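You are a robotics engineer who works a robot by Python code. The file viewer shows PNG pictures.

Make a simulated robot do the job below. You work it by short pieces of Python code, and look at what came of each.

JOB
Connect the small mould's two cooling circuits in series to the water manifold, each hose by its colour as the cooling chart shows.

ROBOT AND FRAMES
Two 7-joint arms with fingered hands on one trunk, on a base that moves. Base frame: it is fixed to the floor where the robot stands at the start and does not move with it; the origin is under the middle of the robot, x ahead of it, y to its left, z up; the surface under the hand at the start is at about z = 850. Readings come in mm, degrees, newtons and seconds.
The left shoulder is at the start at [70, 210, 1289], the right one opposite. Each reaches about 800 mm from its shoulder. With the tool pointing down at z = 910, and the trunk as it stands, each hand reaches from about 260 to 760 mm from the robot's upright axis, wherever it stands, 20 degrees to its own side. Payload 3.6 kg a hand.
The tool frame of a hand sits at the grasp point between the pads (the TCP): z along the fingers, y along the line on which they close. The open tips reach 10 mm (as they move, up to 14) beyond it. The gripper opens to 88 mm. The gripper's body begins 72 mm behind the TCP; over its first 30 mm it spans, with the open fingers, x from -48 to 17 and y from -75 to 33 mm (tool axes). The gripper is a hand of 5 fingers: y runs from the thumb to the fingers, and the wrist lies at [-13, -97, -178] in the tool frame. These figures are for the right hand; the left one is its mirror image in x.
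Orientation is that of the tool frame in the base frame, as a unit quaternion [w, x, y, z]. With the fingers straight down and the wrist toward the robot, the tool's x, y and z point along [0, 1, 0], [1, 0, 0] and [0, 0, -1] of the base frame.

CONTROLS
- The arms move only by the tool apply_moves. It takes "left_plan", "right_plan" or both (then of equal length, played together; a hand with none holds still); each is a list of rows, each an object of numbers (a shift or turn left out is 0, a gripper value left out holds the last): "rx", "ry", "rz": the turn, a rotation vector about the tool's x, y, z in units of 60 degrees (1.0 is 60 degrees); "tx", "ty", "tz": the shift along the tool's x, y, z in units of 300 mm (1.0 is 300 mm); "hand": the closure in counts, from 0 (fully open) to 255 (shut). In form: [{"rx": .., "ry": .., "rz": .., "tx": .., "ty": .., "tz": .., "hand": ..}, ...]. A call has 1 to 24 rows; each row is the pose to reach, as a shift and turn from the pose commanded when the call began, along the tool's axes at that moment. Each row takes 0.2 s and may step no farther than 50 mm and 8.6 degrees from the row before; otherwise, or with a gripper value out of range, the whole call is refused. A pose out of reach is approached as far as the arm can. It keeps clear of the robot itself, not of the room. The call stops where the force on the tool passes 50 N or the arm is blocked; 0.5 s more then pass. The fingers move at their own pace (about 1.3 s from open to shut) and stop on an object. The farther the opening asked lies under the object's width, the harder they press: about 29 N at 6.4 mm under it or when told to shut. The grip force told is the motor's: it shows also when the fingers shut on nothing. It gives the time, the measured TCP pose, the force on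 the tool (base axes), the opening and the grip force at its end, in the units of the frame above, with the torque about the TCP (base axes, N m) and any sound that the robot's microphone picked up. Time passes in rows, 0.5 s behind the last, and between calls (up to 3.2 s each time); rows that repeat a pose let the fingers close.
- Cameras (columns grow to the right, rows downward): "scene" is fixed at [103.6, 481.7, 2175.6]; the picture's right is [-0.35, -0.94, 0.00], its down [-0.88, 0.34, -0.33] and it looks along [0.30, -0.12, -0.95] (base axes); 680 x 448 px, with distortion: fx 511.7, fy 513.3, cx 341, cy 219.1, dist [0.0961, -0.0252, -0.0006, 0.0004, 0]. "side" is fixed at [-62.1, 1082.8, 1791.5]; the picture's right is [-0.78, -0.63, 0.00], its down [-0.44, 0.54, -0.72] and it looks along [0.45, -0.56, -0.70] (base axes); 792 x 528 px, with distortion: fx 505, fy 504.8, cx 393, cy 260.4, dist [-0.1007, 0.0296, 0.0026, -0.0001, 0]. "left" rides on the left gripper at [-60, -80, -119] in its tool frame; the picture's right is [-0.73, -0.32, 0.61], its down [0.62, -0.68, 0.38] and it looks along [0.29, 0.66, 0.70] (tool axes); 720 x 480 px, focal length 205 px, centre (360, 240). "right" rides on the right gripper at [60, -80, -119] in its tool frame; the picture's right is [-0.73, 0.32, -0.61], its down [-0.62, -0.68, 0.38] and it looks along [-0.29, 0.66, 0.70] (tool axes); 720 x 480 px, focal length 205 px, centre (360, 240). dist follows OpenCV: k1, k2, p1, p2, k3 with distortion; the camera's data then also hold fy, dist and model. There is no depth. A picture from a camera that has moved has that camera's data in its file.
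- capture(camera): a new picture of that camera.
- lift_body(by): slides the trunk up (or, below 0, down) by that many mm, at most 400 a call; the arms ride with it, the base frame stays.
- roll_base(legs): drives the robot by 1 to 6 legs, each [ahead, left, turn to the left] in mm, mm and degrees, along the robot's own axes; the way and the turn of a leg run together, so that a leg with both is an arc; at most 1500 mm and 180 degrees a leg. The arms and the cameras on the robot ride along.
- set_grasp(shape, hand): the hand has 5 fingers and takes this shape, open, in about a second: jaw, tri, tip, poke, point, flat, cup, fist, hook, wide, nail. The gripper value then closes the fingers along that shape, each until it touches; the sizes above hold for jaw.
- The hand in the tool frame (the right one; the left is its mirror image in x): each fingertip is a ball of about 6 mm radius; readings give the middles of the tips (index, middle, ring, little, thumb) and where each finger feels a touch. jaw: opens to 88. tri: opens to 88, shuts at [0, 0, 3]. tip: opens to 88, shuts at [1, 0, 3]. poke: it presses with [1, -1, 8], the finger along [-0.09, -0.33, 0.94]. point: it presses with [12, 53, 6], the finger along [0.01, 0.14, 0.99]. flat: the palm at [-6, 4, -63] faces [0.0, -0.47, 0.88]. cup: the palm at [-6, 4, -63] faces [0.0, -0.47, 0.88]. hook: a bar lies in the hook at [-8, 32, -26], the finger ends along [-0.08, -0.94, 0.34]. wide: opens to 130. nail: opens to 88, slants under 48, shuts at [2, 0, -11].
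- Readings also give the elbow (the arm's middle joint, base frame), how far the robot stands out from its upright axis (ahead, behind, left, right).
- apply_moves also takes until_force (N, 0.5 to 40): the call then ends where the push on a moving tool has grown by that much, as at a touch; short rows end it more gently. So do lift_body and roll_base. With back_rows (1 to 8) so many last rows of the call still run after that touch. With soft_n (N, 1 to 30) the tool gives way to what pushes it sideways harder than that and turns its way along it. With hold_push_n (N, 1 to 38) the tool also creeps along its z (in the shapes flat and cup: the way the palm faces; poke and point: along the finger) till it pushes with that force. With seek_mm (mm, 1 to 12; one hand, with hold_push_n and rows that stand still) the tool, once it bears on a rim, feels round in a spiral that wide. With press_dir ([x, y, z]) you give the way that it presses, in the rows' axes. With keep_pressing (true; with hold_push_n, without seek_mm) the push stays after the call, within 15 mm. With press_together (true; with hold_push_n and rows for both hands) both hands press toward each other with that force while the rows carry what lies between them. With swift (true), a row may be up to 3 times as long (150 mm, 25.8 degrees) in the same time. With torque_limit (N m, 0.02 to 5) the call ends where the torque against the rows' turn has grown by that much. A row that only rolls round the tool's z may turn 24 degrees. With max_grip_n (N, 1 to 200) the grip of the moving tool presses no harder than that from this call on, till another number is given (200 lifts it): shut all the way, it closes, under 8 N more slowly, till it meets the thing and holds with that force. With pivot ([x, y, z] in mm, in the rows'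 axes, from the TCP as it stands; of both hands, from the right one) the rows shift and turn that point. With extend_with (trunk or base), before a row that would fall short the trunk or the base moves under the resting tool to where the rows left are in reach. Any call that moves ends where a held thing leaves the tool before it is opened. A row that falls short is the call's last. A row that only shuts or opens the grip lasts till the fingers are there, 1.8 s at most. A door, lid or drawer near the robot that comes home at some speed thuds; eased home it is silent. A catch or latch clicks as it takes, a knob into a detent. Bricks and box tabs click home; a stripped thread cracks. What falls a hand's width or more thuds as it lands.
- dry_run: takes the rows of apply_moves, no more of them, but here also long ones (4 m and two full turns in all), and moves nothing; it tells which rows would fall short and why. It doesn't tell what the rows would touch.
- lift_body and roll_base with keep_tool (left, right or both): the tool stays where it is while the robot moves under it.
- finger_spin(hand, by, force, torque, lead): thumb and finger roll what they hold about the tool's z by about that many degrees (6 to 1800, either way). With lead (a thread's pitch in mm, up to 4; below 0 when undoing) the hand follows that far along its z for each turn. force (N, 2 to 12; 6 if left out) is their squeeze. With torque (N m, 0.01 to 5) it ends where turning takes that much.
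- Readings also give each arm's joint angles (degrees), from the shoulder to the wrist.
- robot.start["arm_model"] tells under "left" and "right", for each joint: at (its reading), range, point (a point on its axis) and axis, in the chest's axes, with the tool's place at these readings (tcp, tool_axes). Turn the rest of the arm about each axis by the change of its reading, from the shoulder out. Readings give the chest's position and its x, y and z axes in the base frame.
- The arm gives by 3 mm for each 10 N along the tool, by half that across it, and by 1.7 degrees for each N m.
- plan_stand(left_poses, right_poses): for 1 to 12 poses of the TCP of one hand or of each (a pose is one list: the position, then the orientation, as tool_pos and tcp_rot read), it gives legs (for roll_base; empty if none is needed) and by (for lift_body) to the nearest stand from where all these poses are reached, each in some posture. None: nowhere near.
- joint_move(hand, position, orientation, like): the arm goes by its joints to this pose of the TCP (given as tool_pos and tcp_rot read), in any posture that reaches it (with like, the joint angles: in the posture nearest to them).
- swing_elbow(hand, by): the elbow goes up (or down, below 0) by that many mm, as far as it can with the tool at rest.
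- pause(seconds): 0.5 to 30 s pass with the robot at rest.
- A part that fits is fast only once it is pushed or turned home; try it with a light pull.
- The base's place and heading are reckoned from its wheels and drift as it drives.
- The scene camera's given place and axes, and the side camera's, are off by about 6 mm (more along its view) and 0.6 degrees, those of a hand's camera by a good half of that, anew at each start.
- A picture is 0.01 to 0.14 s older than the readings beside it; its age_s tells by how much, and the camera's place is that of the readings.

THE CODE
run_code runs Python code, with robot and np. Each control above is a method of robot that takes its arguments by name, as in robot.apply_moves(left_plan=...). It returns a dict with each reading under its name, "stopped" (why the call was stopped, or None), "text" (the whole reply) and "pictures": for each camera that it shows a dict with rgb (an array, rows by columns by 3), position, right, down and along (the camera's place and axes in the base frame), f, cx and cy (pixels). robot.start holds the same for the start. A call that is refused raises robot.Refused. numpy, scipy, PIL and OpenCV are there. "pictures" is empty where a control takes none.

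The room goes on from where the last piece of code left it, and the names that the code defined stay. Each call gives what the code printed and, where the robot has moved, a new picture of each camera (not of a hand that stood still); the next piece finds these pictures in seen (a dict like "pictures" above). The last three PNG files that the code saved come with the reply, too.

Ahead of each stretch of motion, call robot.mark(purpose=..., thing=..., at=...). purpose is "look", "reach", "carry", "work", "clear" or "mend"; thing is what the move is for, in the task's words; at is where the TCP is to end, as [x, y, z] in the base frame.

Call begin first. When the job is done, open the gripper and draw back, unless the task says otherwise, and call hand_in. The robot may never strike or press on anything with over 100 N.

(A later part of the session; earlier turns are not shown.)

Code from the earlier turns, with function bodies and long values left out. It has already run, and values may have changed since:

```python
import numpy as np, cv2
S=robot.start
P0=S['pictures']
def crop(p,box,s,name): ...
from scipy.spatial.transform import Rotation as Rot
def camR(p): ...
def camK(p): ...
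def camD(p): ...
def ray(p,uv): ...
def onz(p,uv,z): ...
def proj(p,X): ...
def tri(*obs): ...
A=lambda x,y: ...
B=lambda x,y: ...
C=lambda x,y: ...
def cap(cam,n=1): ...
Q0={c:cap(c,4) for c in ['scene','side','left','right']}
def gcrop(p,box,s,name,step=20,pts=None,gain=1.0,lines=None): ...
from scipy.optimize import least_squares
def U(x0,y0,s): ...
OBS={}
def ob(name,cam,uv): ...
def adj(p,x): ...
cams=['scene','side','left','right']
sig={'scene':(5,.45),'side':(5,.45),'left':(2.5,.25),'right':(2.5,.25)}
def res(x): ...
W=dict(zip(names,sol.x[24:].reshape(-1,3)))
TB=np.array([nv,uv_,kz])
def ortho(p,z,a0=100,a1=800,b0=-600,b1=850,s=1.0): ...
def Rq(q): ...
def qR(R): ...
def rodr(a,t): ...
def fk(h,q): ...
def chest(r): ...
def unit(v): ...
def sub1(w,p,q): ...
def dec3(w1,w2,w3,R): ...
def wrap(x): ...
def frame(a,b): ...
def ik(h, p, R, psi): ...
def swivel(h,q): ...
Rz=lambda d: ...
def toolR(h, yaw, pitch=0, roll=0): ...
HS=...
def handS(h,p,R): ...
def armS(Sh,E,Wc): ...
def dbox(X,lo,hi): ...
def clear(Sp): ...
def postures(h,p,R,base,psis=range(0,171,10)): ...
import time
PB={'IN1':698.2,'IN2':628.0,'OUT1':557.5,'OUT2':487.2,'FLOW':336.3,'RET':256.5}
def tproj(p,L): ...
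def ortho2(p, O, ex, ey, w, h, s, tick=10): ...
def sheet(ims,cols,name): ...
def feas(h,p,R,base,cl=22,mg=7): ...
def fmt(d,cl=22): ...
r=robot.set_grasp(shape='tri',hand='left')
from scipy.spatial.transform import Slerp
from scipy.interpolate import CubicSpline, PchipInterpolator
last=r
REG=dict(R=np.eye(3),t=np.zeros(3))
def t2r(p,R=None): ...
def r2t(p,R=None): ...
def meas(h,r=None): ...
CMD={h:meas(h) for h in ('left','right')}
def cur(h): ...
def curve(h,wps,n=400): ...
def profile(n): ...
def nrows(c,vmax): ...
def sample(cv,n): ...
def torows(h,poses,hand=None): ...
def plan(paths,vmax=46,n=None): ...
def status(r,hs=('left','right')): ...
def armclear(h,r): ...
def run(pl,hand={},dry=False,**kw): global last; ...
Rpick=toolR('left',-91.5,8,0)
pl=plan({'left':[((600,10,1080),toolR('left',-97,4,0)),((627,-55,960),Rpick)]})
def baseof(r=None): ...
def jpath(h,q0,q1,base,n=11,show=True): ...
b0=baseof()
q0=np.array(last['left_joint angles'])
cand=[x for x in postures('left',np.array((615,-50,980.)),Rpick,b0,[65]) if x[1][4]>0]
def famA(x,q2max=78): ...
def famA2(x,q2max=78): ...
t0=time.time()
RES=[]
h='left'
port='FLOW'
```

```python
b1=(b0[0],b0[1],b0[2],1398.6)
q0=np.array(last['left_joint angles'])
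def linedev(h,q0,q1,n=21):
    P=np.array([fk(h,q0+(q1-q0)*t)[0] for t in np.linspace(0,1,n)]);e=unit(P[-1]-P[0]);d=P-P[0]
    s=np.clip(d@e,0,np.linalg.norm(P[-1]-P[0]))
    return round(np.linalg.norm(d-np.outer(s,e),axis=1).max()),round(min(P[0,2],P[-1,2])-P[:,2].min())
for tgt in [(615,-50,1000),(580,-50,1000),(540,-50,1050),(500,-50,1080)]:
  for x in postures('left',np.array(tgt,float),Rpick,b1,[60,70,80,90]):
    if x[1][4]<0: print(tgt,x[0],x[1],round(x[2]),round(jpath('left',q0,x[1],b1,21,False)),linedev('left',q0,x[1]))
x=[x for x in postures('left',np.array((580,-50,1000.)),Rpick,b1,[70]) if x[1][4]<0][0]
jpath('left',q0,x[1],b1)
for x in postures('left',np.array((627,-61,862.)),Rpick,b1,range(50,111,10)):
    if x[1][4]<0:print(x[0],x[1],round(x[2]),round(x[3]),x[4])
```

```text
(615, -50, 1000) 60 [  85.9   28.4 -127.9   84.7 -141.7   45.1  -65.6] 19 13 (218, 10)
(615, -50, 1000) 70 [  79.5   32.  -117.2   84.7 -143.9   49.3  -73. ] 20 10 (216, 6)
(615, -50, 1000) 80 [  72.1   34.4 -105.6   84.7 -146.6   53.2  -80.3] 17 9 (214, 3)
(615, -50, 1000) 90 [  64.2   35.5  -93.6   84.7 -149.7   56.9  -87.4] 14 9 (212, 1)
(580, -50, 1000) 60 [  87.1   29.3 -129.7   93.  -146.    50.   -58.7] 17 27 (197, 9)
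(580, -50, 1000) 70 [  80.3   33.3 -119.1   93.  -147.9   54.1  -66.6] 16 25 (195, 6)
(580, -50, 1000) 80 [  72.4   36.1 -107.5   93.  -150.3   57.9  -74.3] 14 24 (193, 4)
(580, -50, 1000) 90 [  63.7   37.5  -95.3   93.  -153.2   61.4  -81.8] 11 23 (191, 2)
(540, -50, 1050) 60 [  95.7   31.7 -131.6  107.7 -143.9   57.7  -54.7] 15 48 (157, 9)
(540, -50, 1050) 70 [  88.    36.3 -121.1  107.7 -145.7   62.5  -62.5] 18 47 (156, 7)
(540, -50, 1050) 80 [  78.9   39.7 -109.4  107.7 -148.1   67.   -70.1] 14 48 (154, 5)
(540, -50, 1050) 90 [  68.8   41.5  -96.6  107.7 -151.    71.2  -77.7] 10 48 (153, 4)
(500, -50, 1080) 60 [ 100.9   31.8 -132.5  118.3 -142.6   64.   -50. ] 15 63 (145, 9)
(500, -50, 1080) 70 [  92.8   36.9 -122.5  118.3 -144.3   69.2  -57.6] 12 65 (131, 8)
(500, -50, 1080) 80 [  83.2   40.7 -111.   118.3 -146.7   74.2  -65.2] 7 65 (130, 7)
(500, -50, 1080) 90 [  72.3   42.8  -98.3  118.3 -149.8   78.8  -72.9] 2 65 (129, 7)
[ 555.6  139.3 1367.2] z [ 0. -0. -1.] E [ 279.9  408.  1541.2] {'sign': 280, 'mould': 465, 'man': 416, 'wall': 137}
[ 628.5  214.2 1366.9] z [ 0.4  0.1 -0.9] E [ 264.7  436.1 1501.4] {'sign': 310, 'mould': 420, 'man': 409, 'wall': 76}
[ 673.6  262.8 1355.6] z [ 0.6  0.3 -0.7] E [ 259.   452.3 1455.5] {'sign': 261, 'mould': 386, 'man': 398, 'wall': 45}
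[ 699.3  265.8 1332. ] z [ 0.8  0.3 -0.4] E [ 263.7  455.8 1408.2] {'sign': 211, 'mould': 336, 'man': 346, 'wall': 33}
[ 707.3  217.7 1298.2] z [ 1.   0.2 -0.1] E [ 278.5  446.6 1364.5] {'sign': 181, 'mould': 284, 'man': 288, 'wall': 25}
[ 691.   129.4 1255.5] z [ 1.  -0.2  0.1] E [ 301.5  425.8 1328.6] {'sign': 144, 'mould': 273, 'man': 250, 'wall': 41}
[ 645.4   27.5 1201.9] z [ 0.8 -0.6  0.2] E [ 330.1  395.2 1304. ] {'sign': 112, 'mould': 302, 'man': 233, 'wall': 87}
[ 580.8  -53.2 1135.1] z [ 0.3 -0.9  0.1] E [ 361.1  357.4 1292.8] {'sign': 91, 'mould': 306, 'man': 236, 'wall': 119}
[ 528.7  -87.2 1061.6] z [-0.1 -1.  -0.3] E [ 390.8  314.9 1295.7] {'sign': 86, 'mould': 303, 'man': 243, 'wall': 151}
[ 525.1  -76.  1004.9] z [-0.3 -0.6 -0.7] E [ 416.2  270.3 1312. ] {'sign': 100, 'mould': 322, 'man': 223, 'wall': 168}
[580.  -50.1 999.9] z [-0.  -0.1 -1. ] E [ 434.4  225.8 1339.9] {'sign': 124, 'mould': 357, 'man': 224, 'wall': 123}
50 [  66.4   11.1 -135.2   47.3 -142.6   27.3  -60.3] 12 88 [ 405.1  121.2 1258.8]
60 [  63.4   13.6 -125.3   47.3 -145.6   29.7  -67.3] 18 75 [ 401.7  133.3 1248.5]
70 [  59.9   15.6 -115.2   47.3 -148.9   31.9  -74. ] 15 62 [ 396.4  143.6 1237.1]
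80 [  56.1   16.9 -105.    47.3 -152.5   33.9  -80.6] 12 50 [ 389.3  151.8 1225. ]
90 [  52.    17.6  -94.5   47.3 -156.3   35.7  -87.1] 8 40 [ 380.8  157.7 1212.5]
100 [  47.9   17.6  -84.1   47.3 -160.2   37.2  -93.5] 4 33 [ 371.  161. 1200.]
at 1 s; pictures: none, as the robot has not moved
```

```python
HS=np.r_[HS,[[7,50,2,7],[-7,50,2,7],[0,-50,1,7]]];HSopen=HS.copy()
tgt=np.array((525,-50,1060.))
x=[x for x in postures('left',tgt,Rpick,b1,[65]) if x[1][4]<0][0]
print(x[1],jpath('left',q0,x[1],b1,21,False),linedev('left',q0,x[1]))
HS=HS[:-3]
def after(r,hs=('left','right')):
    global last
    last=r
    for h in ('left','right'): CMD[h]=meas(h,r)
    status(r,hs); return r
def jmove(h,p,R,like):
    P,Rr=t2r(p,R); r=robot.joint_move(hand=h,position=[float(v) for v in P],orientation=qR(Rr),like=[float(v) for v in like])
    global last
    last=r
    CMD[h]=(P,Rr) if r['stopped'] is None else meas(h,r)
    print('off',TB@(meas(h,r)[0]-P));status(r,[h]);return r
robot.mark(purpose='reach',thing='blue hose plug',at=[float(v) for v in t2r((627,-60,862))])
r=after(robot.lift_body(by=110))
r=jmove('left',tgt,Rpick,x[1])
```

```text
[  93.7   34.4 -127.1  111.7 -144.5   62.6  -56.7] 34.243130352839216 (147, 8)
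t 2.9 stopped None trunk [2.8, 0.3, 1400.0] base [-1.4, -0.3, 0.1]
left T [ 558.8  138.2 1364.6] F [-0.1  0.3  0. ] w 86.3 g 0.0 q [-12.5, 117.0, 25.7, 117.1, 94.4, -58.6, 42.9] sw 73 clr {'sign': 279, 'mould': 463, 'man': 414, 'wall': 134}
right T [ 438.9 -267.4 1331.5] F [ 0.1  0.1 -0.6] w 87.6 g 0.0 q [123.6, 40.0, -107.6, 117.1, 78.3, -73.8, 79.2] sw 71 clr {'sign': 481, 'mould': 777, 'man': 621, 'wall': 268}
off [ 0.2 -0.9  0.6]
t 7.9 stopped None trunk [5.0, -0.4, 1401.0] base [-1.4, -0.3, 0.1]
left T [ 525.2  -50.9 1060.6] F [ 0.   0.1 -0.3] w 86.3 g 0.0 q [91.6, 35.9, -124.4, 112.5, -145.8, 64.5, -58.1] sw 68 clr {'sign': 166, 'mould': 392, 'man': 252, 'wall': 178}
at 8 s; pictures: scene, right, left, side
```

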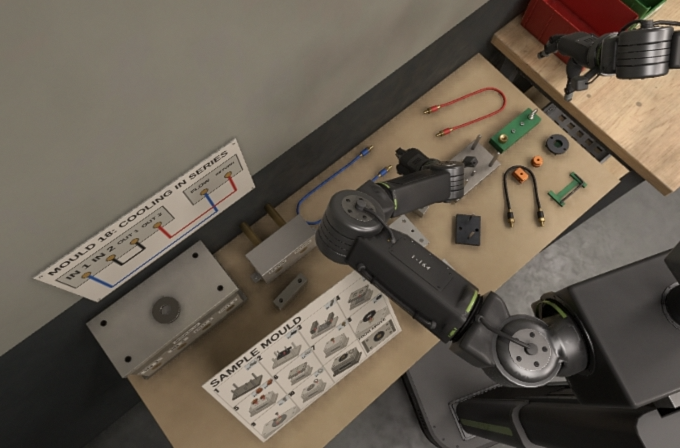

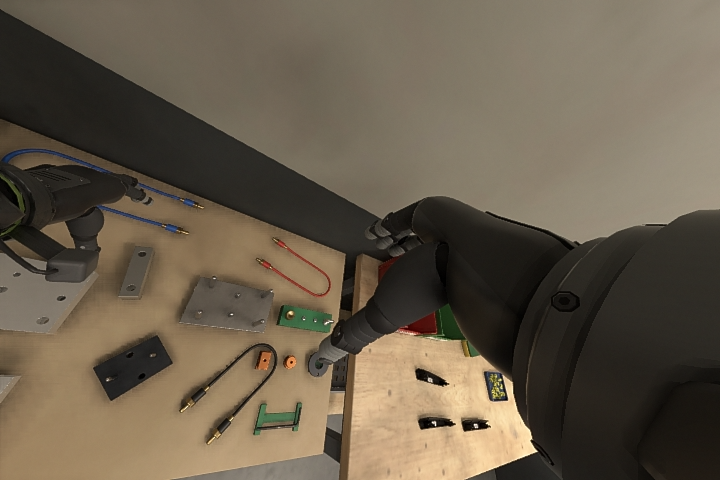

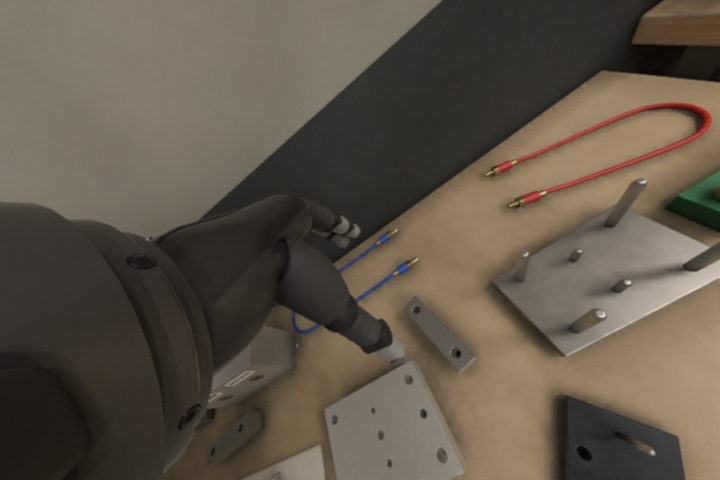

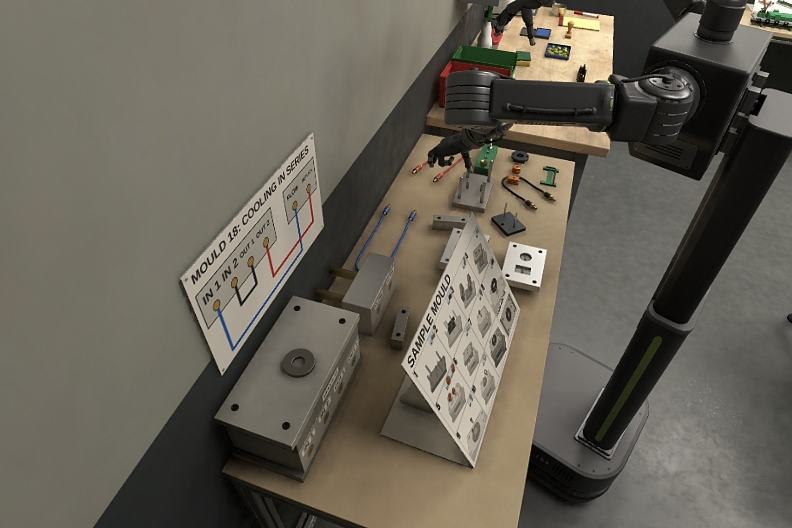

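```python
V={'scene0':Q0['scene'],'side0':Q0['side'],'left0':Q0['left'],'right0':Q0['right']}
V['left1']=cap('left',4);V['right1']=cap('right',4)
pp=proj(V['left1'],np.array(list(W.values())))
gcrop(V['left1'],(180,210,480,480),4.5,'a.png',pts=pp,gain=1.3)
gcrop(V['left1'],(460,60,720,480),3,'b.png',pts=pp,gain=1.2)
gcrop(V['right1'],(0,130,360,460),3.6,'c.png',pts=proj(V['right1'],np.array(list(W.values()))),gain=1.3)
```

```text
at 8 s; pictures: a.png, b.png, c.png
```

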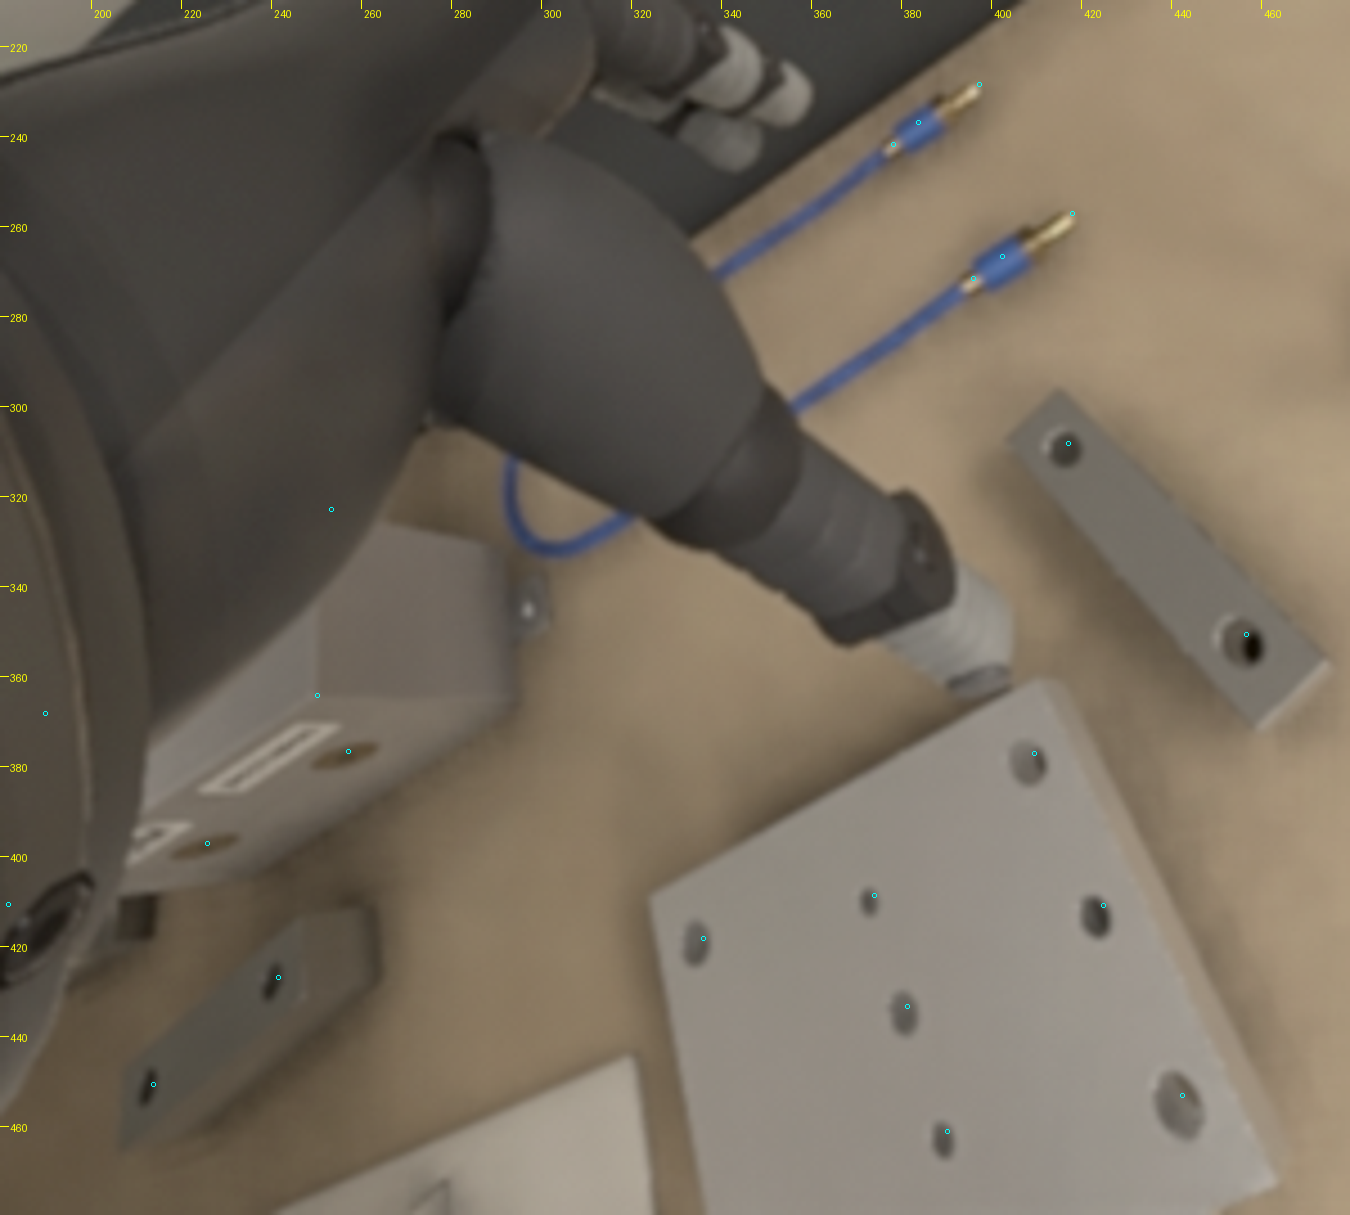

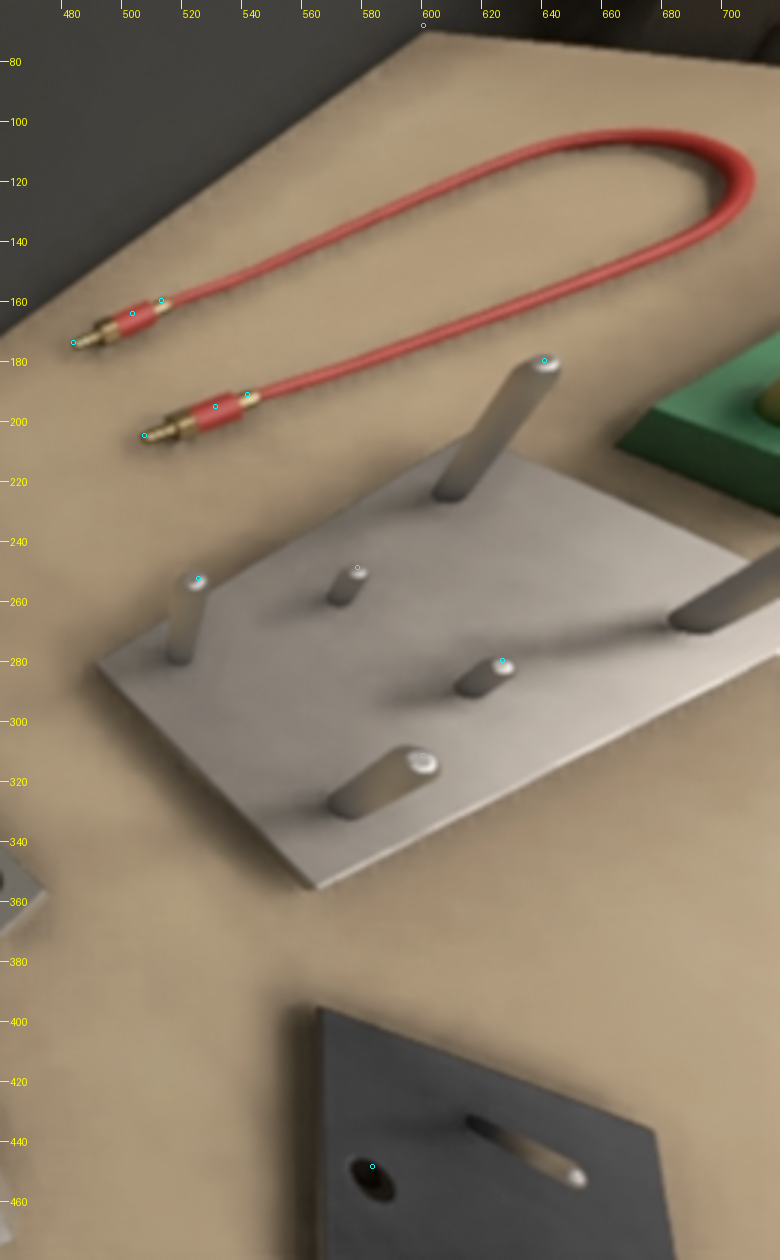

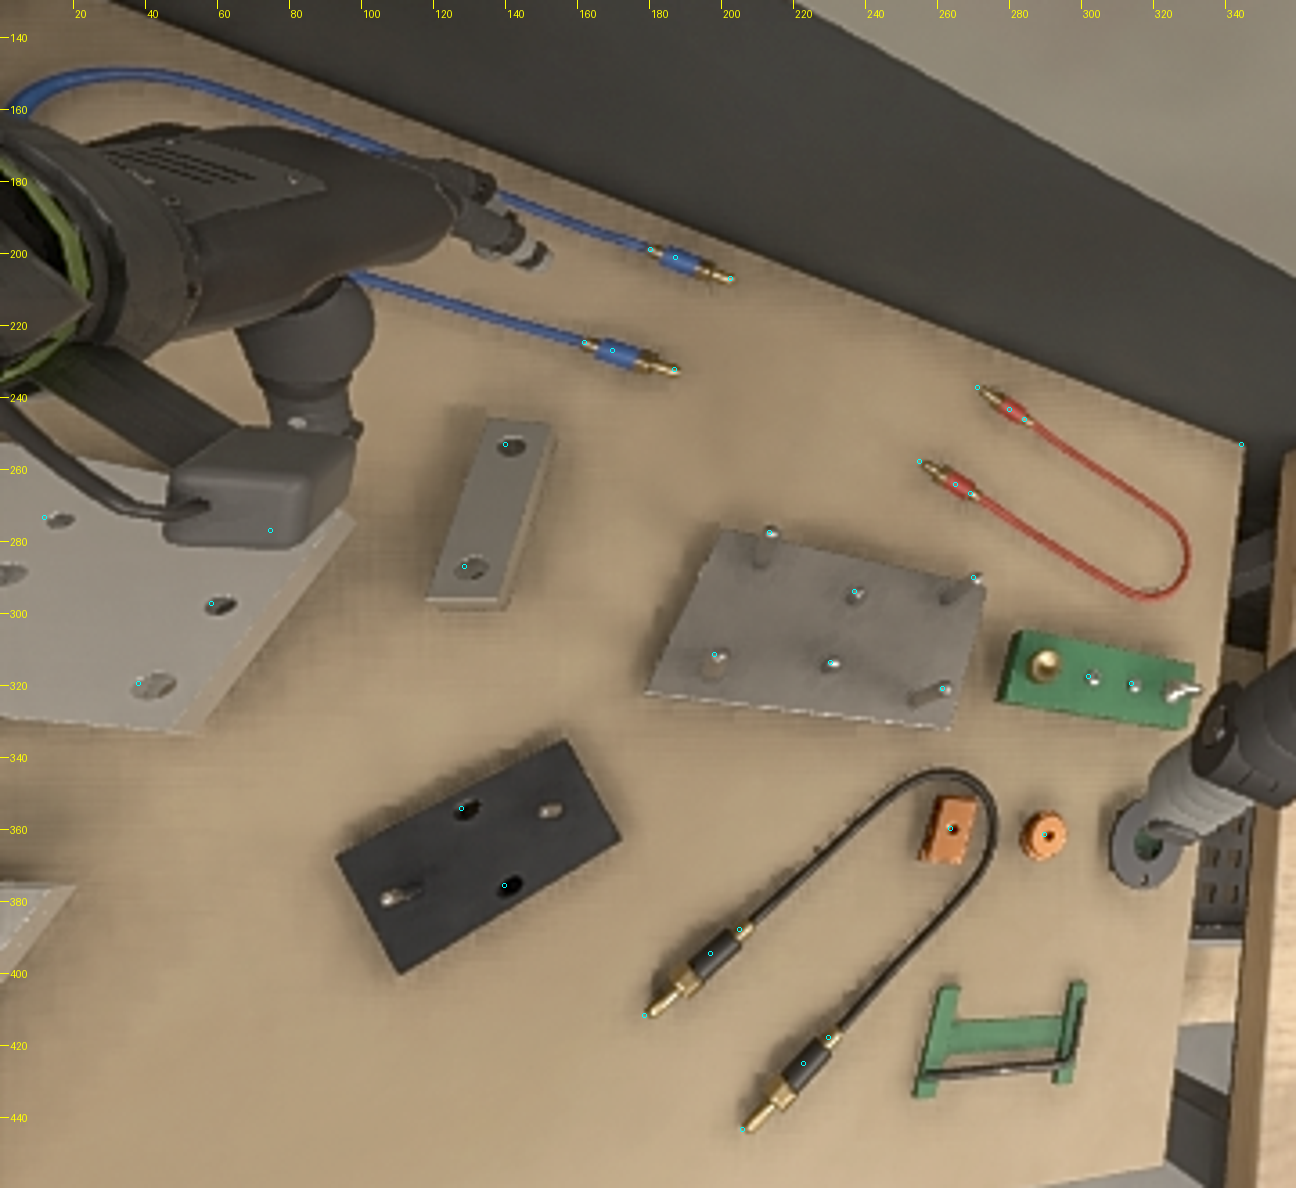

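```python
OB={}
for k in OBS:
    for c,uv in OBS[k].items(): OB.setdefault(k,{})[c+'0']=uv
def addobs(v,f,d):
    for k,xy in d.items(): OB.setdefault(k,{})[v]=f(*xy)
addobs('left1',U(180,210,4.5),dict(b21=(1062,447),b22=(1239,640),ha=(1028,762),hb=(1096,917),hc=(1179,1105),hd=(869,902),he=(904,1013),hf=(943,1140),hh=(696,943),bar1=(149,1087),bar2=(272,982),m1=(204,847),m2=(344,756),man_fr=(316,698),
   bA_t=(980,89),bA_s=(919,127),bA_f=(891,147),bB_t=(1075,218),bB_s=(1002,264),bB_f=(970,285)))
addobs('left1',U(460,60,3),dict(rA_t=(74,346),rA_s=(135,319),rA_f=(163,305),rB_t=(145,440),rB_s=(217,411),rB_f=(250,399),k1=(372,1180),tab_br=(424,31)))
addobs('right1',U(0,130,3.6),dict(b21=(511,445),b22=(471,569),hb=(220,605),hc=(153,686),hd=(60,520),k1=(467,809),k2=(510,886),or1=(953,830),or2=(1049,836),tab_br=(1245,446),
   bA_t=(734,281),bA_s=(680,260),bA_f=(656,252),bB_t=(680,372),bB_s=(618,354),bB_f=(590,345),rA_t=(980,389),rA_s=(1013,412),rA_f=(1028,422),rB_t=(922,464),rB_s=(960,486),rB_f=(976,496),
   kA_t=(648,1016),kA_s=(714,954),kA_f=(743,930),kB_t=(745,1131),kB_s=(806,1066),kB_f=(833,1039)))
for k in list(OB):
    if k[:3] in('pin','sp1','sp2') or k in('g1','g2'): del OB[k]
ST={v:0 for v in V}      # stand of each view
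MNT={c:np.zeros(6) for c in cams};STP={0:np.zeros(3)};VN={}
def camof(v): return [c for c in cams if v.startswith(c)][0]
def corr(p,c,st,vn=None,mnt=None):
    m=MNT[c] if mnt is None else mnt
    R=camR(p);pos=np.array(p['position'],float)+R.T@m[:3];R=Rot.from_rotvec(m[3:]).as_matrix()@R
    if c in('left','right'):
        if vn is not None: pos=pos+vn[:3];R=R@Rot.from_rotvec(vn[3:]).as_matrix().T
        Rs=Rz(st[2]);pos=Rs@pos+[st[0],st[1],0];R=R@Rs.T
    q=dict(p);q['position']=pos;q['right'],q['down'],q['along']=R;return q
def view(v): return corr(V[v],camof(v),STP[ST[v]],VN.get(v))
def fproj(p,X):
    Xc=(X-p['position'])@np.array([p['right'],p['down'],p['along']]).T;x=Xc[:,:2]/Xc[:,2:]
    if 'dist' in p:
        D=p['dist'];r2=(x**2).sum(1,keepdims=True)
        x=x*(1+D[0]*r2+D[1]*r2**2)+np.c_[2*D[2]*x[:,0]*x[:,1]+D[3]*(r2[:,0]+2*x[:,0]**2),D[2]*(r2[:,0]+2*x[:,1]**2)+2*D[3]*x[:,0]*x[:,1]]
    return x*[p['f'],p.get('fy',p['f'])]+[p['cx'],p['cy']]
from scipy.sparse import lil_matrix
def bundle(show=()):
    global W
    nm=[k for k in OB if len(OB[k])>1];vs=sorted({v for k in nm for v in OB[k]});hv=[v for v in vs if camof(v) in('left','right')];sts=sorted({ST[v] for v in hv}-{0})
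    for s_ in sts: STP.setdefault(s_,np.zeros(3))
    X0=np.array([W[k] if k in W else tri(*[(view(v),uv) for v,uv in OB[k].items()])[0] for k in nm])
    x0=np.r_[np.concatenate([MNT[c] for c in cams]),np.concatenate([VN.get(v,np.zeros(6)) for v in hv]),np.concatenate([STP[s_] for s_ in sts]+[np.zeros(0)]),X0.ravel()]
    o1=24;o2=o1+6*len(hv);o3=o2+3*len(sts)
    idx={v:[j for j,k in enumerate(nm) if v in OB[k]] for v in vs};uvs={v:np.array([OB[nm[j]][v] for j in idx[v]]) for v in vs}
    sg={v:np.array([[0.7 if nm[j][-2:] in('_t','_f','_s') or nm[j][:3] in('man','mto','sig','cha','tab') else 0.35] for j in idx[v]]) for v in vs}
    def f(x):
        X=x[o3:].reshape(-1,3);r=[]
        for v in vs:
            c=camof(v);i=cams.index(c);vn=x[o1+6*hv.index(v):][:6] if v in hv else None
            st=x[o2+3*sts.index(ST[v]):][:3] if (v in hv and ST[v]) else np.zeros(3)
            r.append(((fproj(corr(V[v],c,st,vn,x[6*i:6*i+6]),X[idx[v]])-uvs[v])/sg[v]).ravel())
        r=np.concatenate(r);r=np.sign(r)*np.sqrt(2*4*(np.sqrt(1+r*r/4)-1))
        pr=[]
        for i,c in enumerate(cams): pr+=[x[6*i:6*i+3]/sig[c][0],np.degrees(x[6*i+3:6*i+6])/sig[c][1]]
        vn=x[o1:o2].reshape(-1,6);pr+=[(vn[:,:3]/0.4).ravel(),(np.degrees(vn[:,3:])/0.08).ravel(),(x[o2:o3].reshape(-1,3)/[40,40,3]).ravel()]
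        return np.concatenate([r]+pr)
    s=least_squares(f,x0,x_scale='jac',max_nfev=25);x=s.x
    for i,c in enumerate(cams): MNT[c]=x[6*i:6*i+6]
    for i,v in enumerate(hv): VN[v]=x[o1+6*i:][:6]
    for i,s_ in enumerate(sts): STP[s_]=x[o2+3*i:][:3]
    W.update(dict(zip(nm,x[o3:].reshape(-1,3))))
    print('cost',round(s.cost,1),{c:(MNT[c][:3].round(1).tolist(),np.degrees(MNT[c][3:]).round(2).tolist()) for c in cams},{k:v.round(2).tolist() for k,v in STP.items()})
    for k in nm:
        es={v:np.linalg.norm(fproj(view(v),W[k][None])[0]-OB[k][v]) for v in OB[k]};vm=max(es,key=es.get)
        if es[vm]>1.3 or any(k.startswith(s_) for s_ in show): print(k,TB@W[k],len(es),vm,round(es[vm],1))
bundle(('b','r','k','m1','m2','man','p','tab','h'))
```

```text
cost 42.8 {'scene': ([7.9, -1.3, 0.6], [0.15, -0.04, 0.5]), 'side': ([-1.8, 2.1, 2.5], [-0.12, -0.24, -0.1]), 'left': ([0.1, 1.2, 0.4], [-0.21, 0.19, 0.18]), 'right': ([-1.6, -0.0, -2.4], [-0.02, 0.24, -0.12])} {0: [0.0, 0.0, 0.0]}
hole_bl [ 710.4  712.3 1005.5] 3 scene0 0.3
hole_fl [ 610.5  712.4 1004.6] 2 scene0 0.1
hole_br [ 710.4  472.5 1005.1] 3 side0 0.2
hole_fr [ 610.2  472.4 1004.8] 3 scene0 0.2
p1 [584.3 698.6 901.1] 2 scene0 0.0
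p2 [583.3 629.2 904.5] 2 scene0 0.3
p3 [584.  557.9 902.4] 3 scene0 0.3
p4 [584.4 487.7 902.4] 3 scene0 0.2
m1 [584.7 337.4 902. ] 4 scene0 0.7
m2 [584.8 258.  901.2] 4 left0 0.3
man_fl [585.7 381.7 948.5] 3 scene0 0.5
man_fr [584.4 212.6 949.4] 4 side0 0.4
man_bl [652.6 382.  948.2] 2 scene0 0.0
man_br [653.8 212.7 944.9] 3 scene0 0.5
bar1 [522.2 381.1 886.4] 4 left0 0.3
bar2 [531.5 313.6 886.8] 4 side0 0.2
ha [477.7   4.6 894.9] 5 side0 0.2
hb [443.7   4.7 894.4] 5 left1 0.2
hc [409.6   4.8 894.6] 4 scene0 0.1
hd [467.3  62.7 894.3] 4 left1 0.2
he [443.8  62.6 894.7] 3 scene0 0.2
hf [420.4  62.7 894.8] 3 scene0 0.2
hg [410.7 121.1 892.7] 2 scene0 0.0
hh [477.8 120.8 894. ] 4 scene0 0.7
b21 [545.4 -45.9 887.5] 6 left1 0.4
b22 [479.1 -60.8 887.3] 6 left1 0.6
k1 [ 372.  -107.5  863.7] 5 side0 0.2
tab_br [ 741.1 -540.8  849.8] 6 scene0 0.6
rA_t [ 693.2 -273.   858.4] 6 left0 0.4
rA_f [ 677.8 -316.8  862.1] 5 scene0 0.4
rB_t [ 615.9 -250.7  858.4] 6 side0 0.3
rB_f [ 601.4 -293.9  861.7] 5 right0 0.4
bA_t [708.9 -90.2 856.7] 5 scene0 0.4
bA_f [706.7 -43.6 861.2] 4 left1 0.2
bB_t [628.5 -90.1 857.3] 5 left1 0.7
bB_f [626.1 -43.3 862.6] 4 left1 0.3
bA_s [705.3 -58.7 864.4] 6 scene0 0.8
bB_s [625.6 -58.  864.3] 5 left1 0.4
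rA_s [ 682.6 -303.2  860.9] 6 right0 0.4
rB_s [ 605.4 -280.4  862.2] 6 right0 0.4
k2 [ 340.8 -138.2  862.2] 3 scene0 0.1
kA_t [ 286.7 -217.5  859.6] 4 right0 0.2
kA_f [ 322.9 -245.5  861. ] 3 right1 0.1
kA_s [ 312.3 -236.1  861.9] 4 side0 0.8
kB_t [ 237.7 -279.8  860.6] 4 right1 0.3
kB_f [ 273.3 -307.9  861.7] 3 right1 0.2
kB_s [ 262.8 -298.8  861.7] 4 scene0 0.7
at 8 s; pictures: none, as the robot has not moved
```

```python
Rpick=toolR('left',-88,3,0)
pl=plan({'left':[((605,-56,975),Rpick),((626,-58,910),Rpick)]})
n=len(pl['left'])
run(pl,dry=True)
r=run(pl,hand={'left':list(np.linspace(40,150,n))})
print(r['left_fingertips'])
V['left2']=cap('left',4);ST['left2']=0
gcrop(view('left2'),(280,180,520,400),5,'a.png',pts=proj(view('left2'),np.array(list(W.values()))),gain=1.3)
```

```text
every row is in reach
left fingertips at the last pose, as now bent (base frame): [[657.0, 167.0, 908.0], [653.0, 180.0, 907.0], [595.0, 175.0, 955.0], [591.0, 183.0, 959.0], [563.0, 137.0, 909.0]]
left rows 6 off [ 1.6 -2.9  0.4] 0.25
t 9.7 stopped None trunk [5.3, -0.7, 1401.3] base [-1.4, -0.3, 0.1]
left T [627.6 -60.9 910.4] F [ 0.7 -0.6 -0.3] w 35.1 g 0.0 q [71.7, 16.7, -126.1, 60.7, -140.3, 42.9, -69.1] sw 61 clr {'sign': 111, 'mould': 376, 'man': 221, 'wall': 78}
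   left joints allow a turn about the tool's z of : [80.0, -50.0]
[[-6.7, 23.3, 3.1], [7.2, 23.4, 3.6], [20.9, -6.4, -46.4], [29.8, -6.1, -52.2], [-0.7, -22.4, 2.3]]
at 10 s; pictures: scene, left, side, a.png
```

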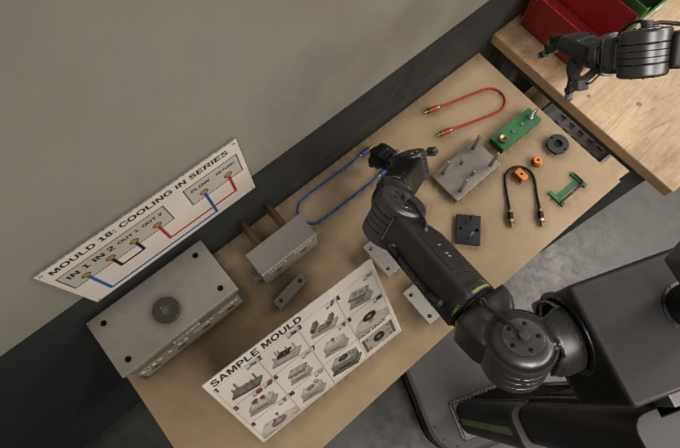

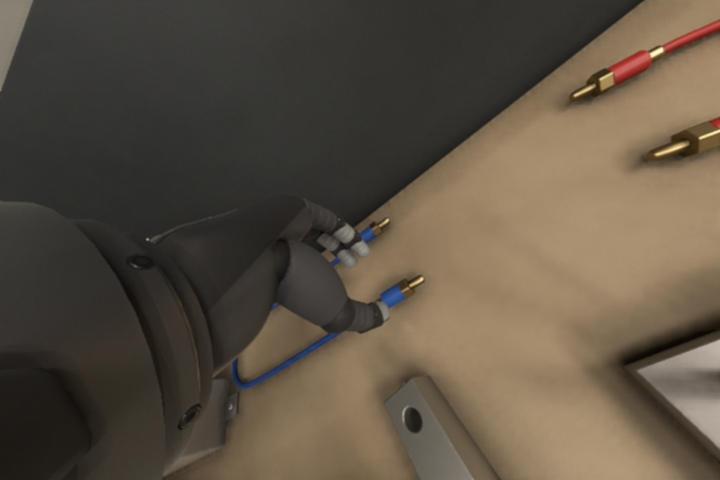

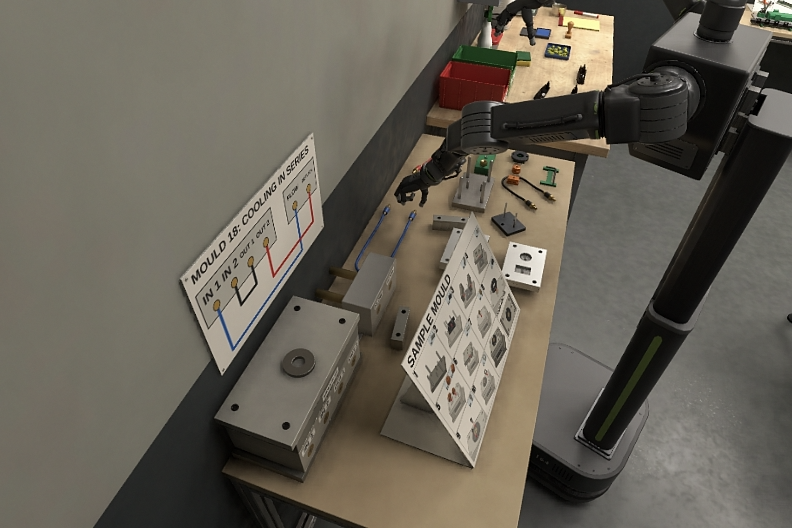

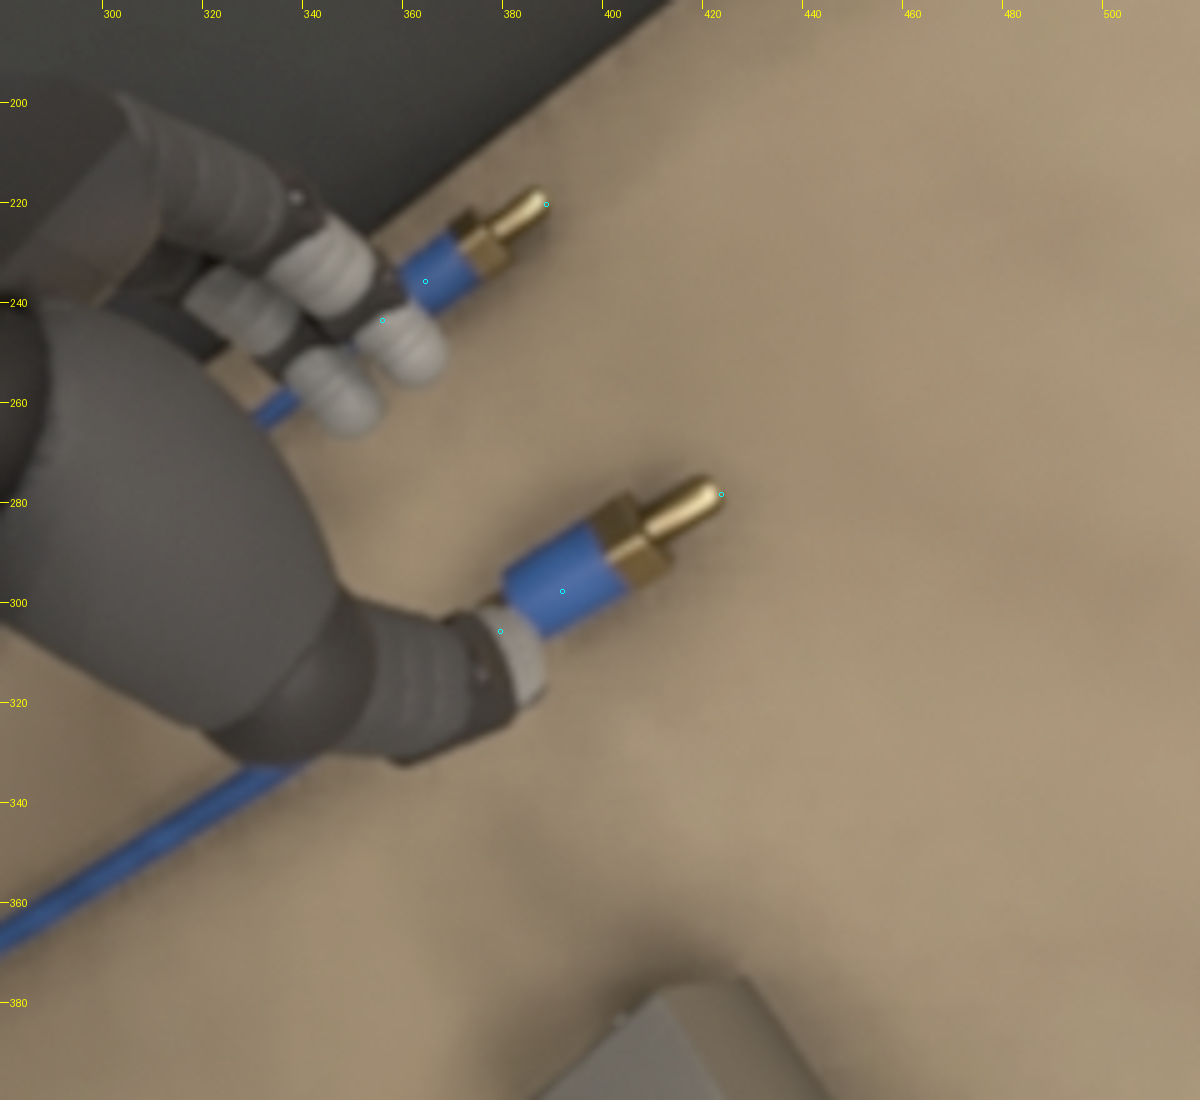

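```python
def fresh():
    global last
    r=robot.capture(camera='side');
    if 'left_tool_pos' in r: last=r
    return r
r=fresh();print([k for k in r.keys()][:8]); print(r2t(*meas('left'))[0])
def circ(c,ax,rad,n=24):
    ax=unit(ax);e1=unit(np.cross(ax,[.3,.2,1]));e2=np.cross(ax,e1);t=np.linspace(0,2*np.pi,n)[:,None]
    return c+rad*(e1*np.cos(t)+e2*np.sin(t))
def hull(uv):
    h_=cv2.convexHull(uv.astype(np.float32))[:,0];return np.r_[h_,h_[:1]]
def ball(p,c,rad): return fproj(p,circ(c,c-p['position'],rad))
def plugL(p,tip,d):
    # d: unit vector towards the tip
    P=lambda s:tip-d*s
    return [hull(np.r_[ball(p,P(4),4),fproj(p,circ(P(14),d,4))]),hull(np.r_[fproj(p,circ(P(22),d,7.5)),fproj(p,circ(P(42),d,7.5))]),fproj(p,circ(P(22),d,7.5)),fproj(p,circ(P(14),d,8.3)),hull(np.r_[fproj(p,circ(P(42),d,4.5)),fproj(p,circ(P(50),d,4.5))])]
def tipsW(h,r=None):
    r=r or last;p,R=meas(h,r);return np.array([REG['R']@(p+R@np.array(t))+REG['t'] for t in r[h+'_fingertips']])
def pcrop(p,X,half,s,lines=(),gain=1.3,pts=None):
    u,v=fproj(p,np.atleast_2d(X))[0];u,v=int(u),int(v);return gcrop(p,(u-half,v-half,u+half,v+half),s,None,step=10,lines=lines,gain=gain,pts=pts)
addobs('left2',U(280,180,5),dict(bA_t=(545,194),bB_t=(720,488),bB_s=(565,579)))
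OB['b21']['left2']=(412.5,419.5);OB['rA_t']['left2']=(569.5,98.5);OB['rB_t']['left2']=(644,158)
tip=W['bB_t'];d=unit(W['bB_t']-W['bB_f'])
ims=[pcrop(view('left2'),tip-d*25,45,7,plugL(view('left2'),tip,d)+[ball(view('left2'),t,6) for t in tipsW('left')[[0,1,4]]]),
 pcrop(view('left2'),W['b21'],30,10,pts=[OB['b21']['left2']]),pcrop(view('left2'),(W['rA_t']+W['rB_t'])/2,60,5,pts=[OB['rA_t']['left2'],OB['rB_t']['left2']]),
 pcrop(view('left1'),tip-d*25,22,14,plugL(view('left1'),tip,d)),pcrop(view('right0'),tip-d*25,22,14,plugL(view('right0'),tip,d)),pcrop(view('side0'),tip-d*25,15,20,plugL(view('side0'),tip,d))]
sheet(ims,3,'a.png')
```

```text
['stopped', 'text', 'taken', 'pictures']
[627.6 -60.9 910.4]
at 10 s; pictures: a.png
```

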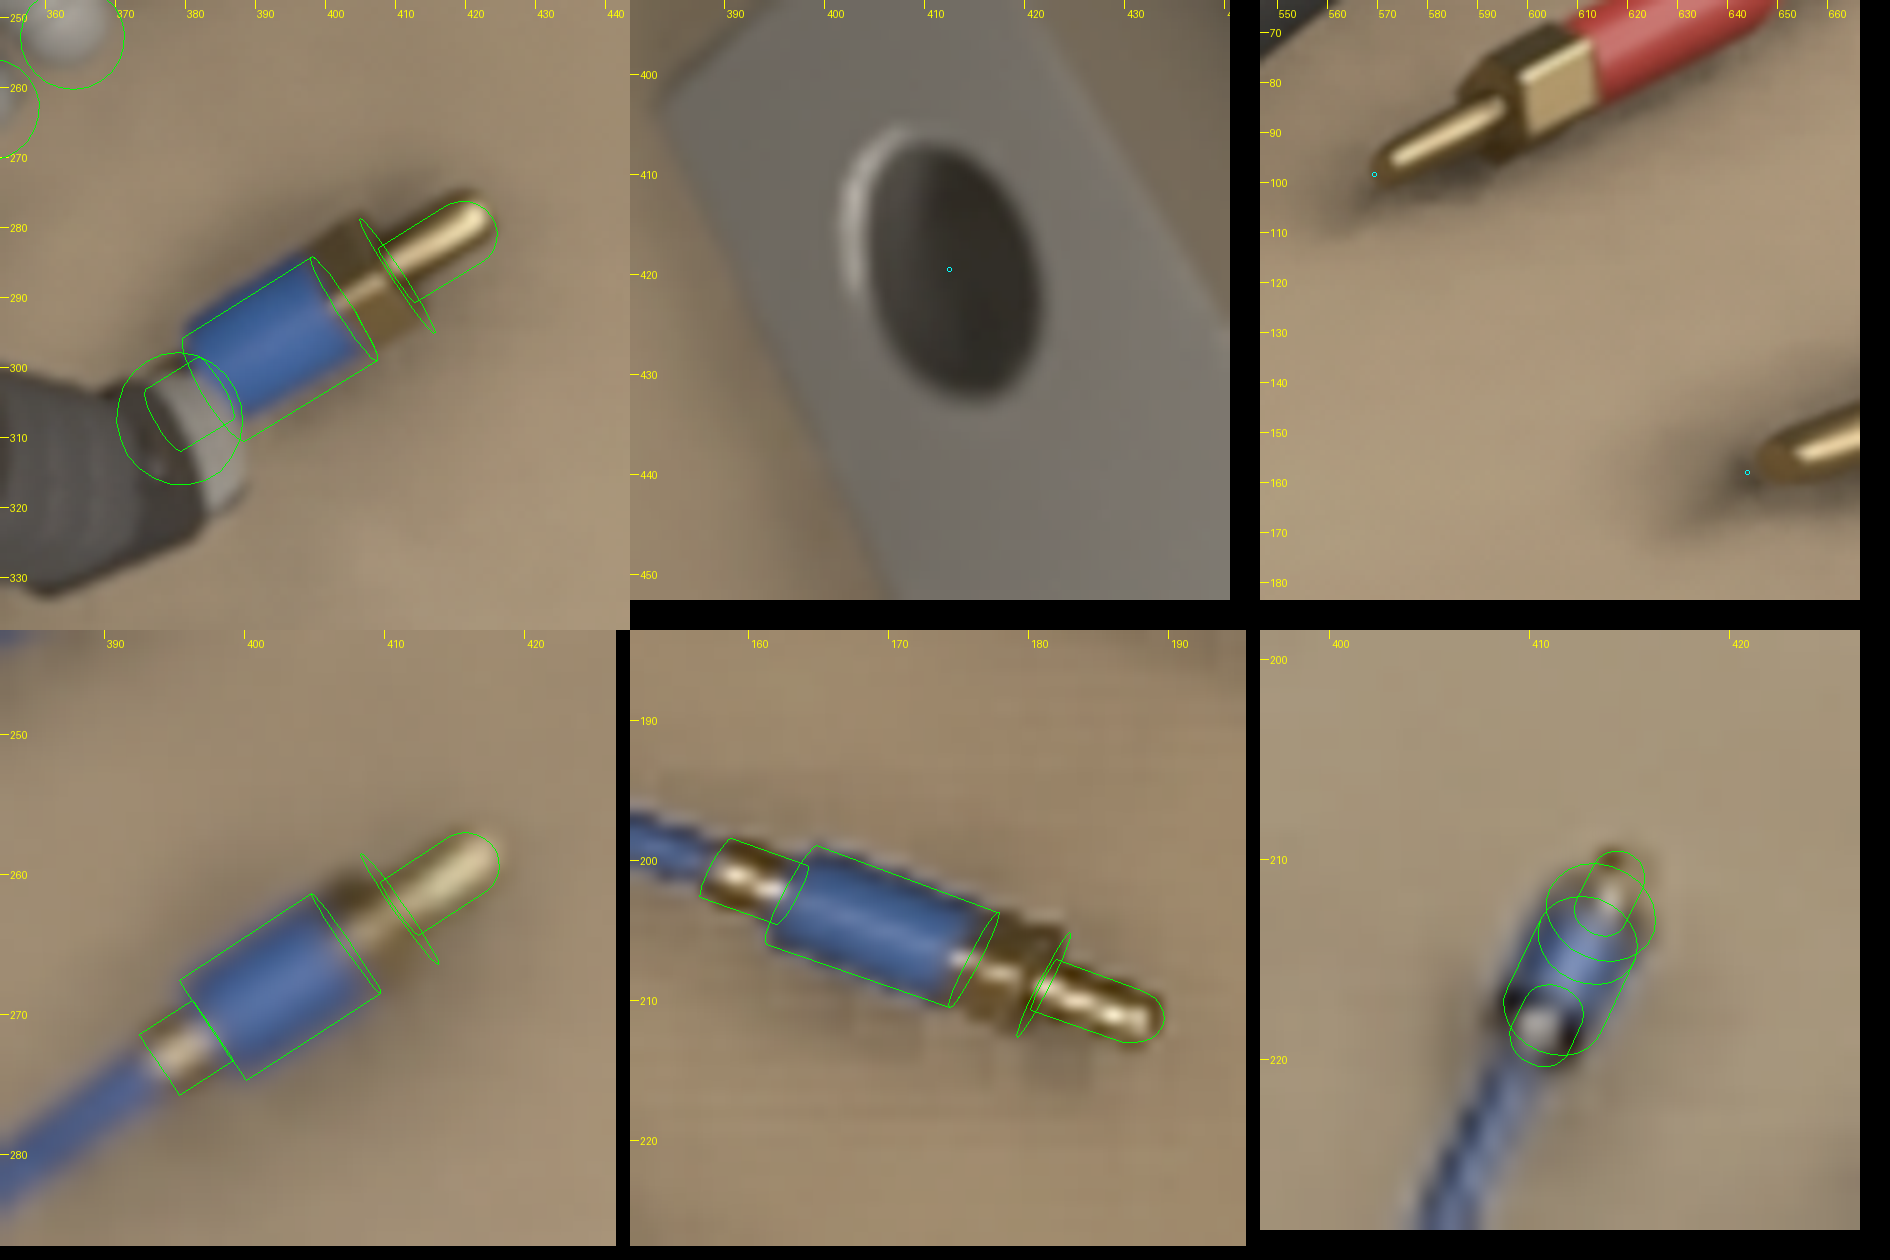

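```python
print(V['left2']['position'],last['pictures']['left']['position'])
CT={}
for h in ('left','right'):
    p,R=meas(h,S);c=P0[h];CT[h]=(R.T@(c['position']-p),camR(c)@R);print(h,CT[h][0],CT[h][1].round(3).tolist())
CT['left']=(np.array([-60,-80,-119.]),CT['left'][1]);CT['right']=(np.array([60,-80,-119.]),CT['right'][1])
def toolview(h,rgb=None,mnt=None):
    c=dict(position=CT[h][0],right=CT[h][1][0],down=CT[h][1][1],along=CT[h][1][2],f=205.2,cx=360.,cy=240.,rgb=rgb)
    return corr(c,h,np.zeros(3),None,mnt)
def toolof(h,p):
    # tool pose (reckoned frame) that goes with a hand picture
    R=camR(p).T@CT[h][1];return np.array(p['position'])-R@CT[h][0],R
print(r2t(*toolof('left',V['left2']))[0], r2t(*toolof('left',last['pictures']['left']))[0])
tv=toolview('left',V['left2']['rgb'])
ft=np.array(last['left_fingertips'])
im1=pcrop(tv,ft[0],35,9,[ball(tv,t,6) for t in ft[[0,1,4]]])
tv1=toolview('left',V['left1']['rgb']);ft1=np.array([[-7.6,48.1,2.1],[7.0,49.6,2.1],[0.2,-50.6,0.6]])
im2=pcrop(tv1,ft1[0],35,9,[ball(tv1,t,6) for t in ft1]);im3=pcrop(tv1,ft1[2],35,9,[ball(tv1,t,6) for t in ft1])
sheet([im1,im2,im3],3,'a.png')
```

```text
Traceback (most recent call last):
  File "code23", line 2, in <module>
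    print(V['left2']['position'],last['pictures']['left']['position'])
                                 ~~~~~~~~~~~~~~~~^^^^^^^^
KeyError: 'left'
at 10 s; pictures: none, as the robot has not moved
```

```python
CT={}
for h in ('left','right'):
    p,R=meas(h,S);c=P0[h];CT[h]=(R.T@(c['position']-p),camR(c)@R);print(h,CT[h][0],CT[h][1].round(3).tolist())
Rl=(CT['left'][1]+np.array([[1],[-1],[-1]])*CT['right'][1]*np.array([1,-1,-1]))/2
print(Rl.round(4).tolist())
CT['left']=(np.array([-60,-80,-119.]),CT['left'][1]);CT['right']=(np.array([60,-80,-119.]),CT['right'][1])
def toolview(h,rgb=None,mnt=None):
    c=dict(position=CT[h][0],right=CT[h][1][0],down=CT[h][1][1],along=CT[h][1][2],f=205.2,cx=360.,cy=240.,rgb=rgb)
    return corr(c,h,np.zeros(3),None,mnt)
def toolof(h,p):
    R=camR(p).T@CT[h][1];return np.array(p['position'])-R@CT[h][0],R
print(r2t(*toolof('left',V['left2']))[0], r2t(*meas('left'))[0],r2t(*toolof('left',V['left1']))[0])
tv=toolview('left',V['left2']['rgb'])
ft=np.array(last['left_fingertips'])
im1=pcrop(tv,ft[0],35,9,[ball(tv,t,6) for t in ft[[0,1,4]]])
tv1=toolview('left',V['left1']['rgb']);ft1=np.array([[-7.6,48.1,2.1],[7.0,49.6,2.1],[0.2,-50.6,0.6]])
im2=pcrop(tv1,ft1[0],35,9,[ball(tv1,t,6) for t in ft1]);im3=pcrop(tv1,ft1[2],35,9,[ball(tv1,t,6) for t in ft1])
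sheet([im1,im2,im3],3,'a.png')
```

```text
left [ -60.4  -80.6 -120. ] [[-0.727, -0.322, 0.606], [0.622, -0.683, 0.383], [0.29, 0.655, 0.697]]
right [  58.9  -79.6 -118.7] [[-0.726, 0.32, -0.609], [-0.624, -0.68, 0.386], [-0.29, 0.66, 0.693]]
[[-0.7265, -0.3214, 0.6074], [0.6228, -0.6814, 0.3844], [0.2903, 0.6575, 0.6952]]
[630.1 -60.8 910.3] [627.6 -60.9 910.4] [ 525.8  -50.  1060.1]
at 10 s; pictures: a.png
```

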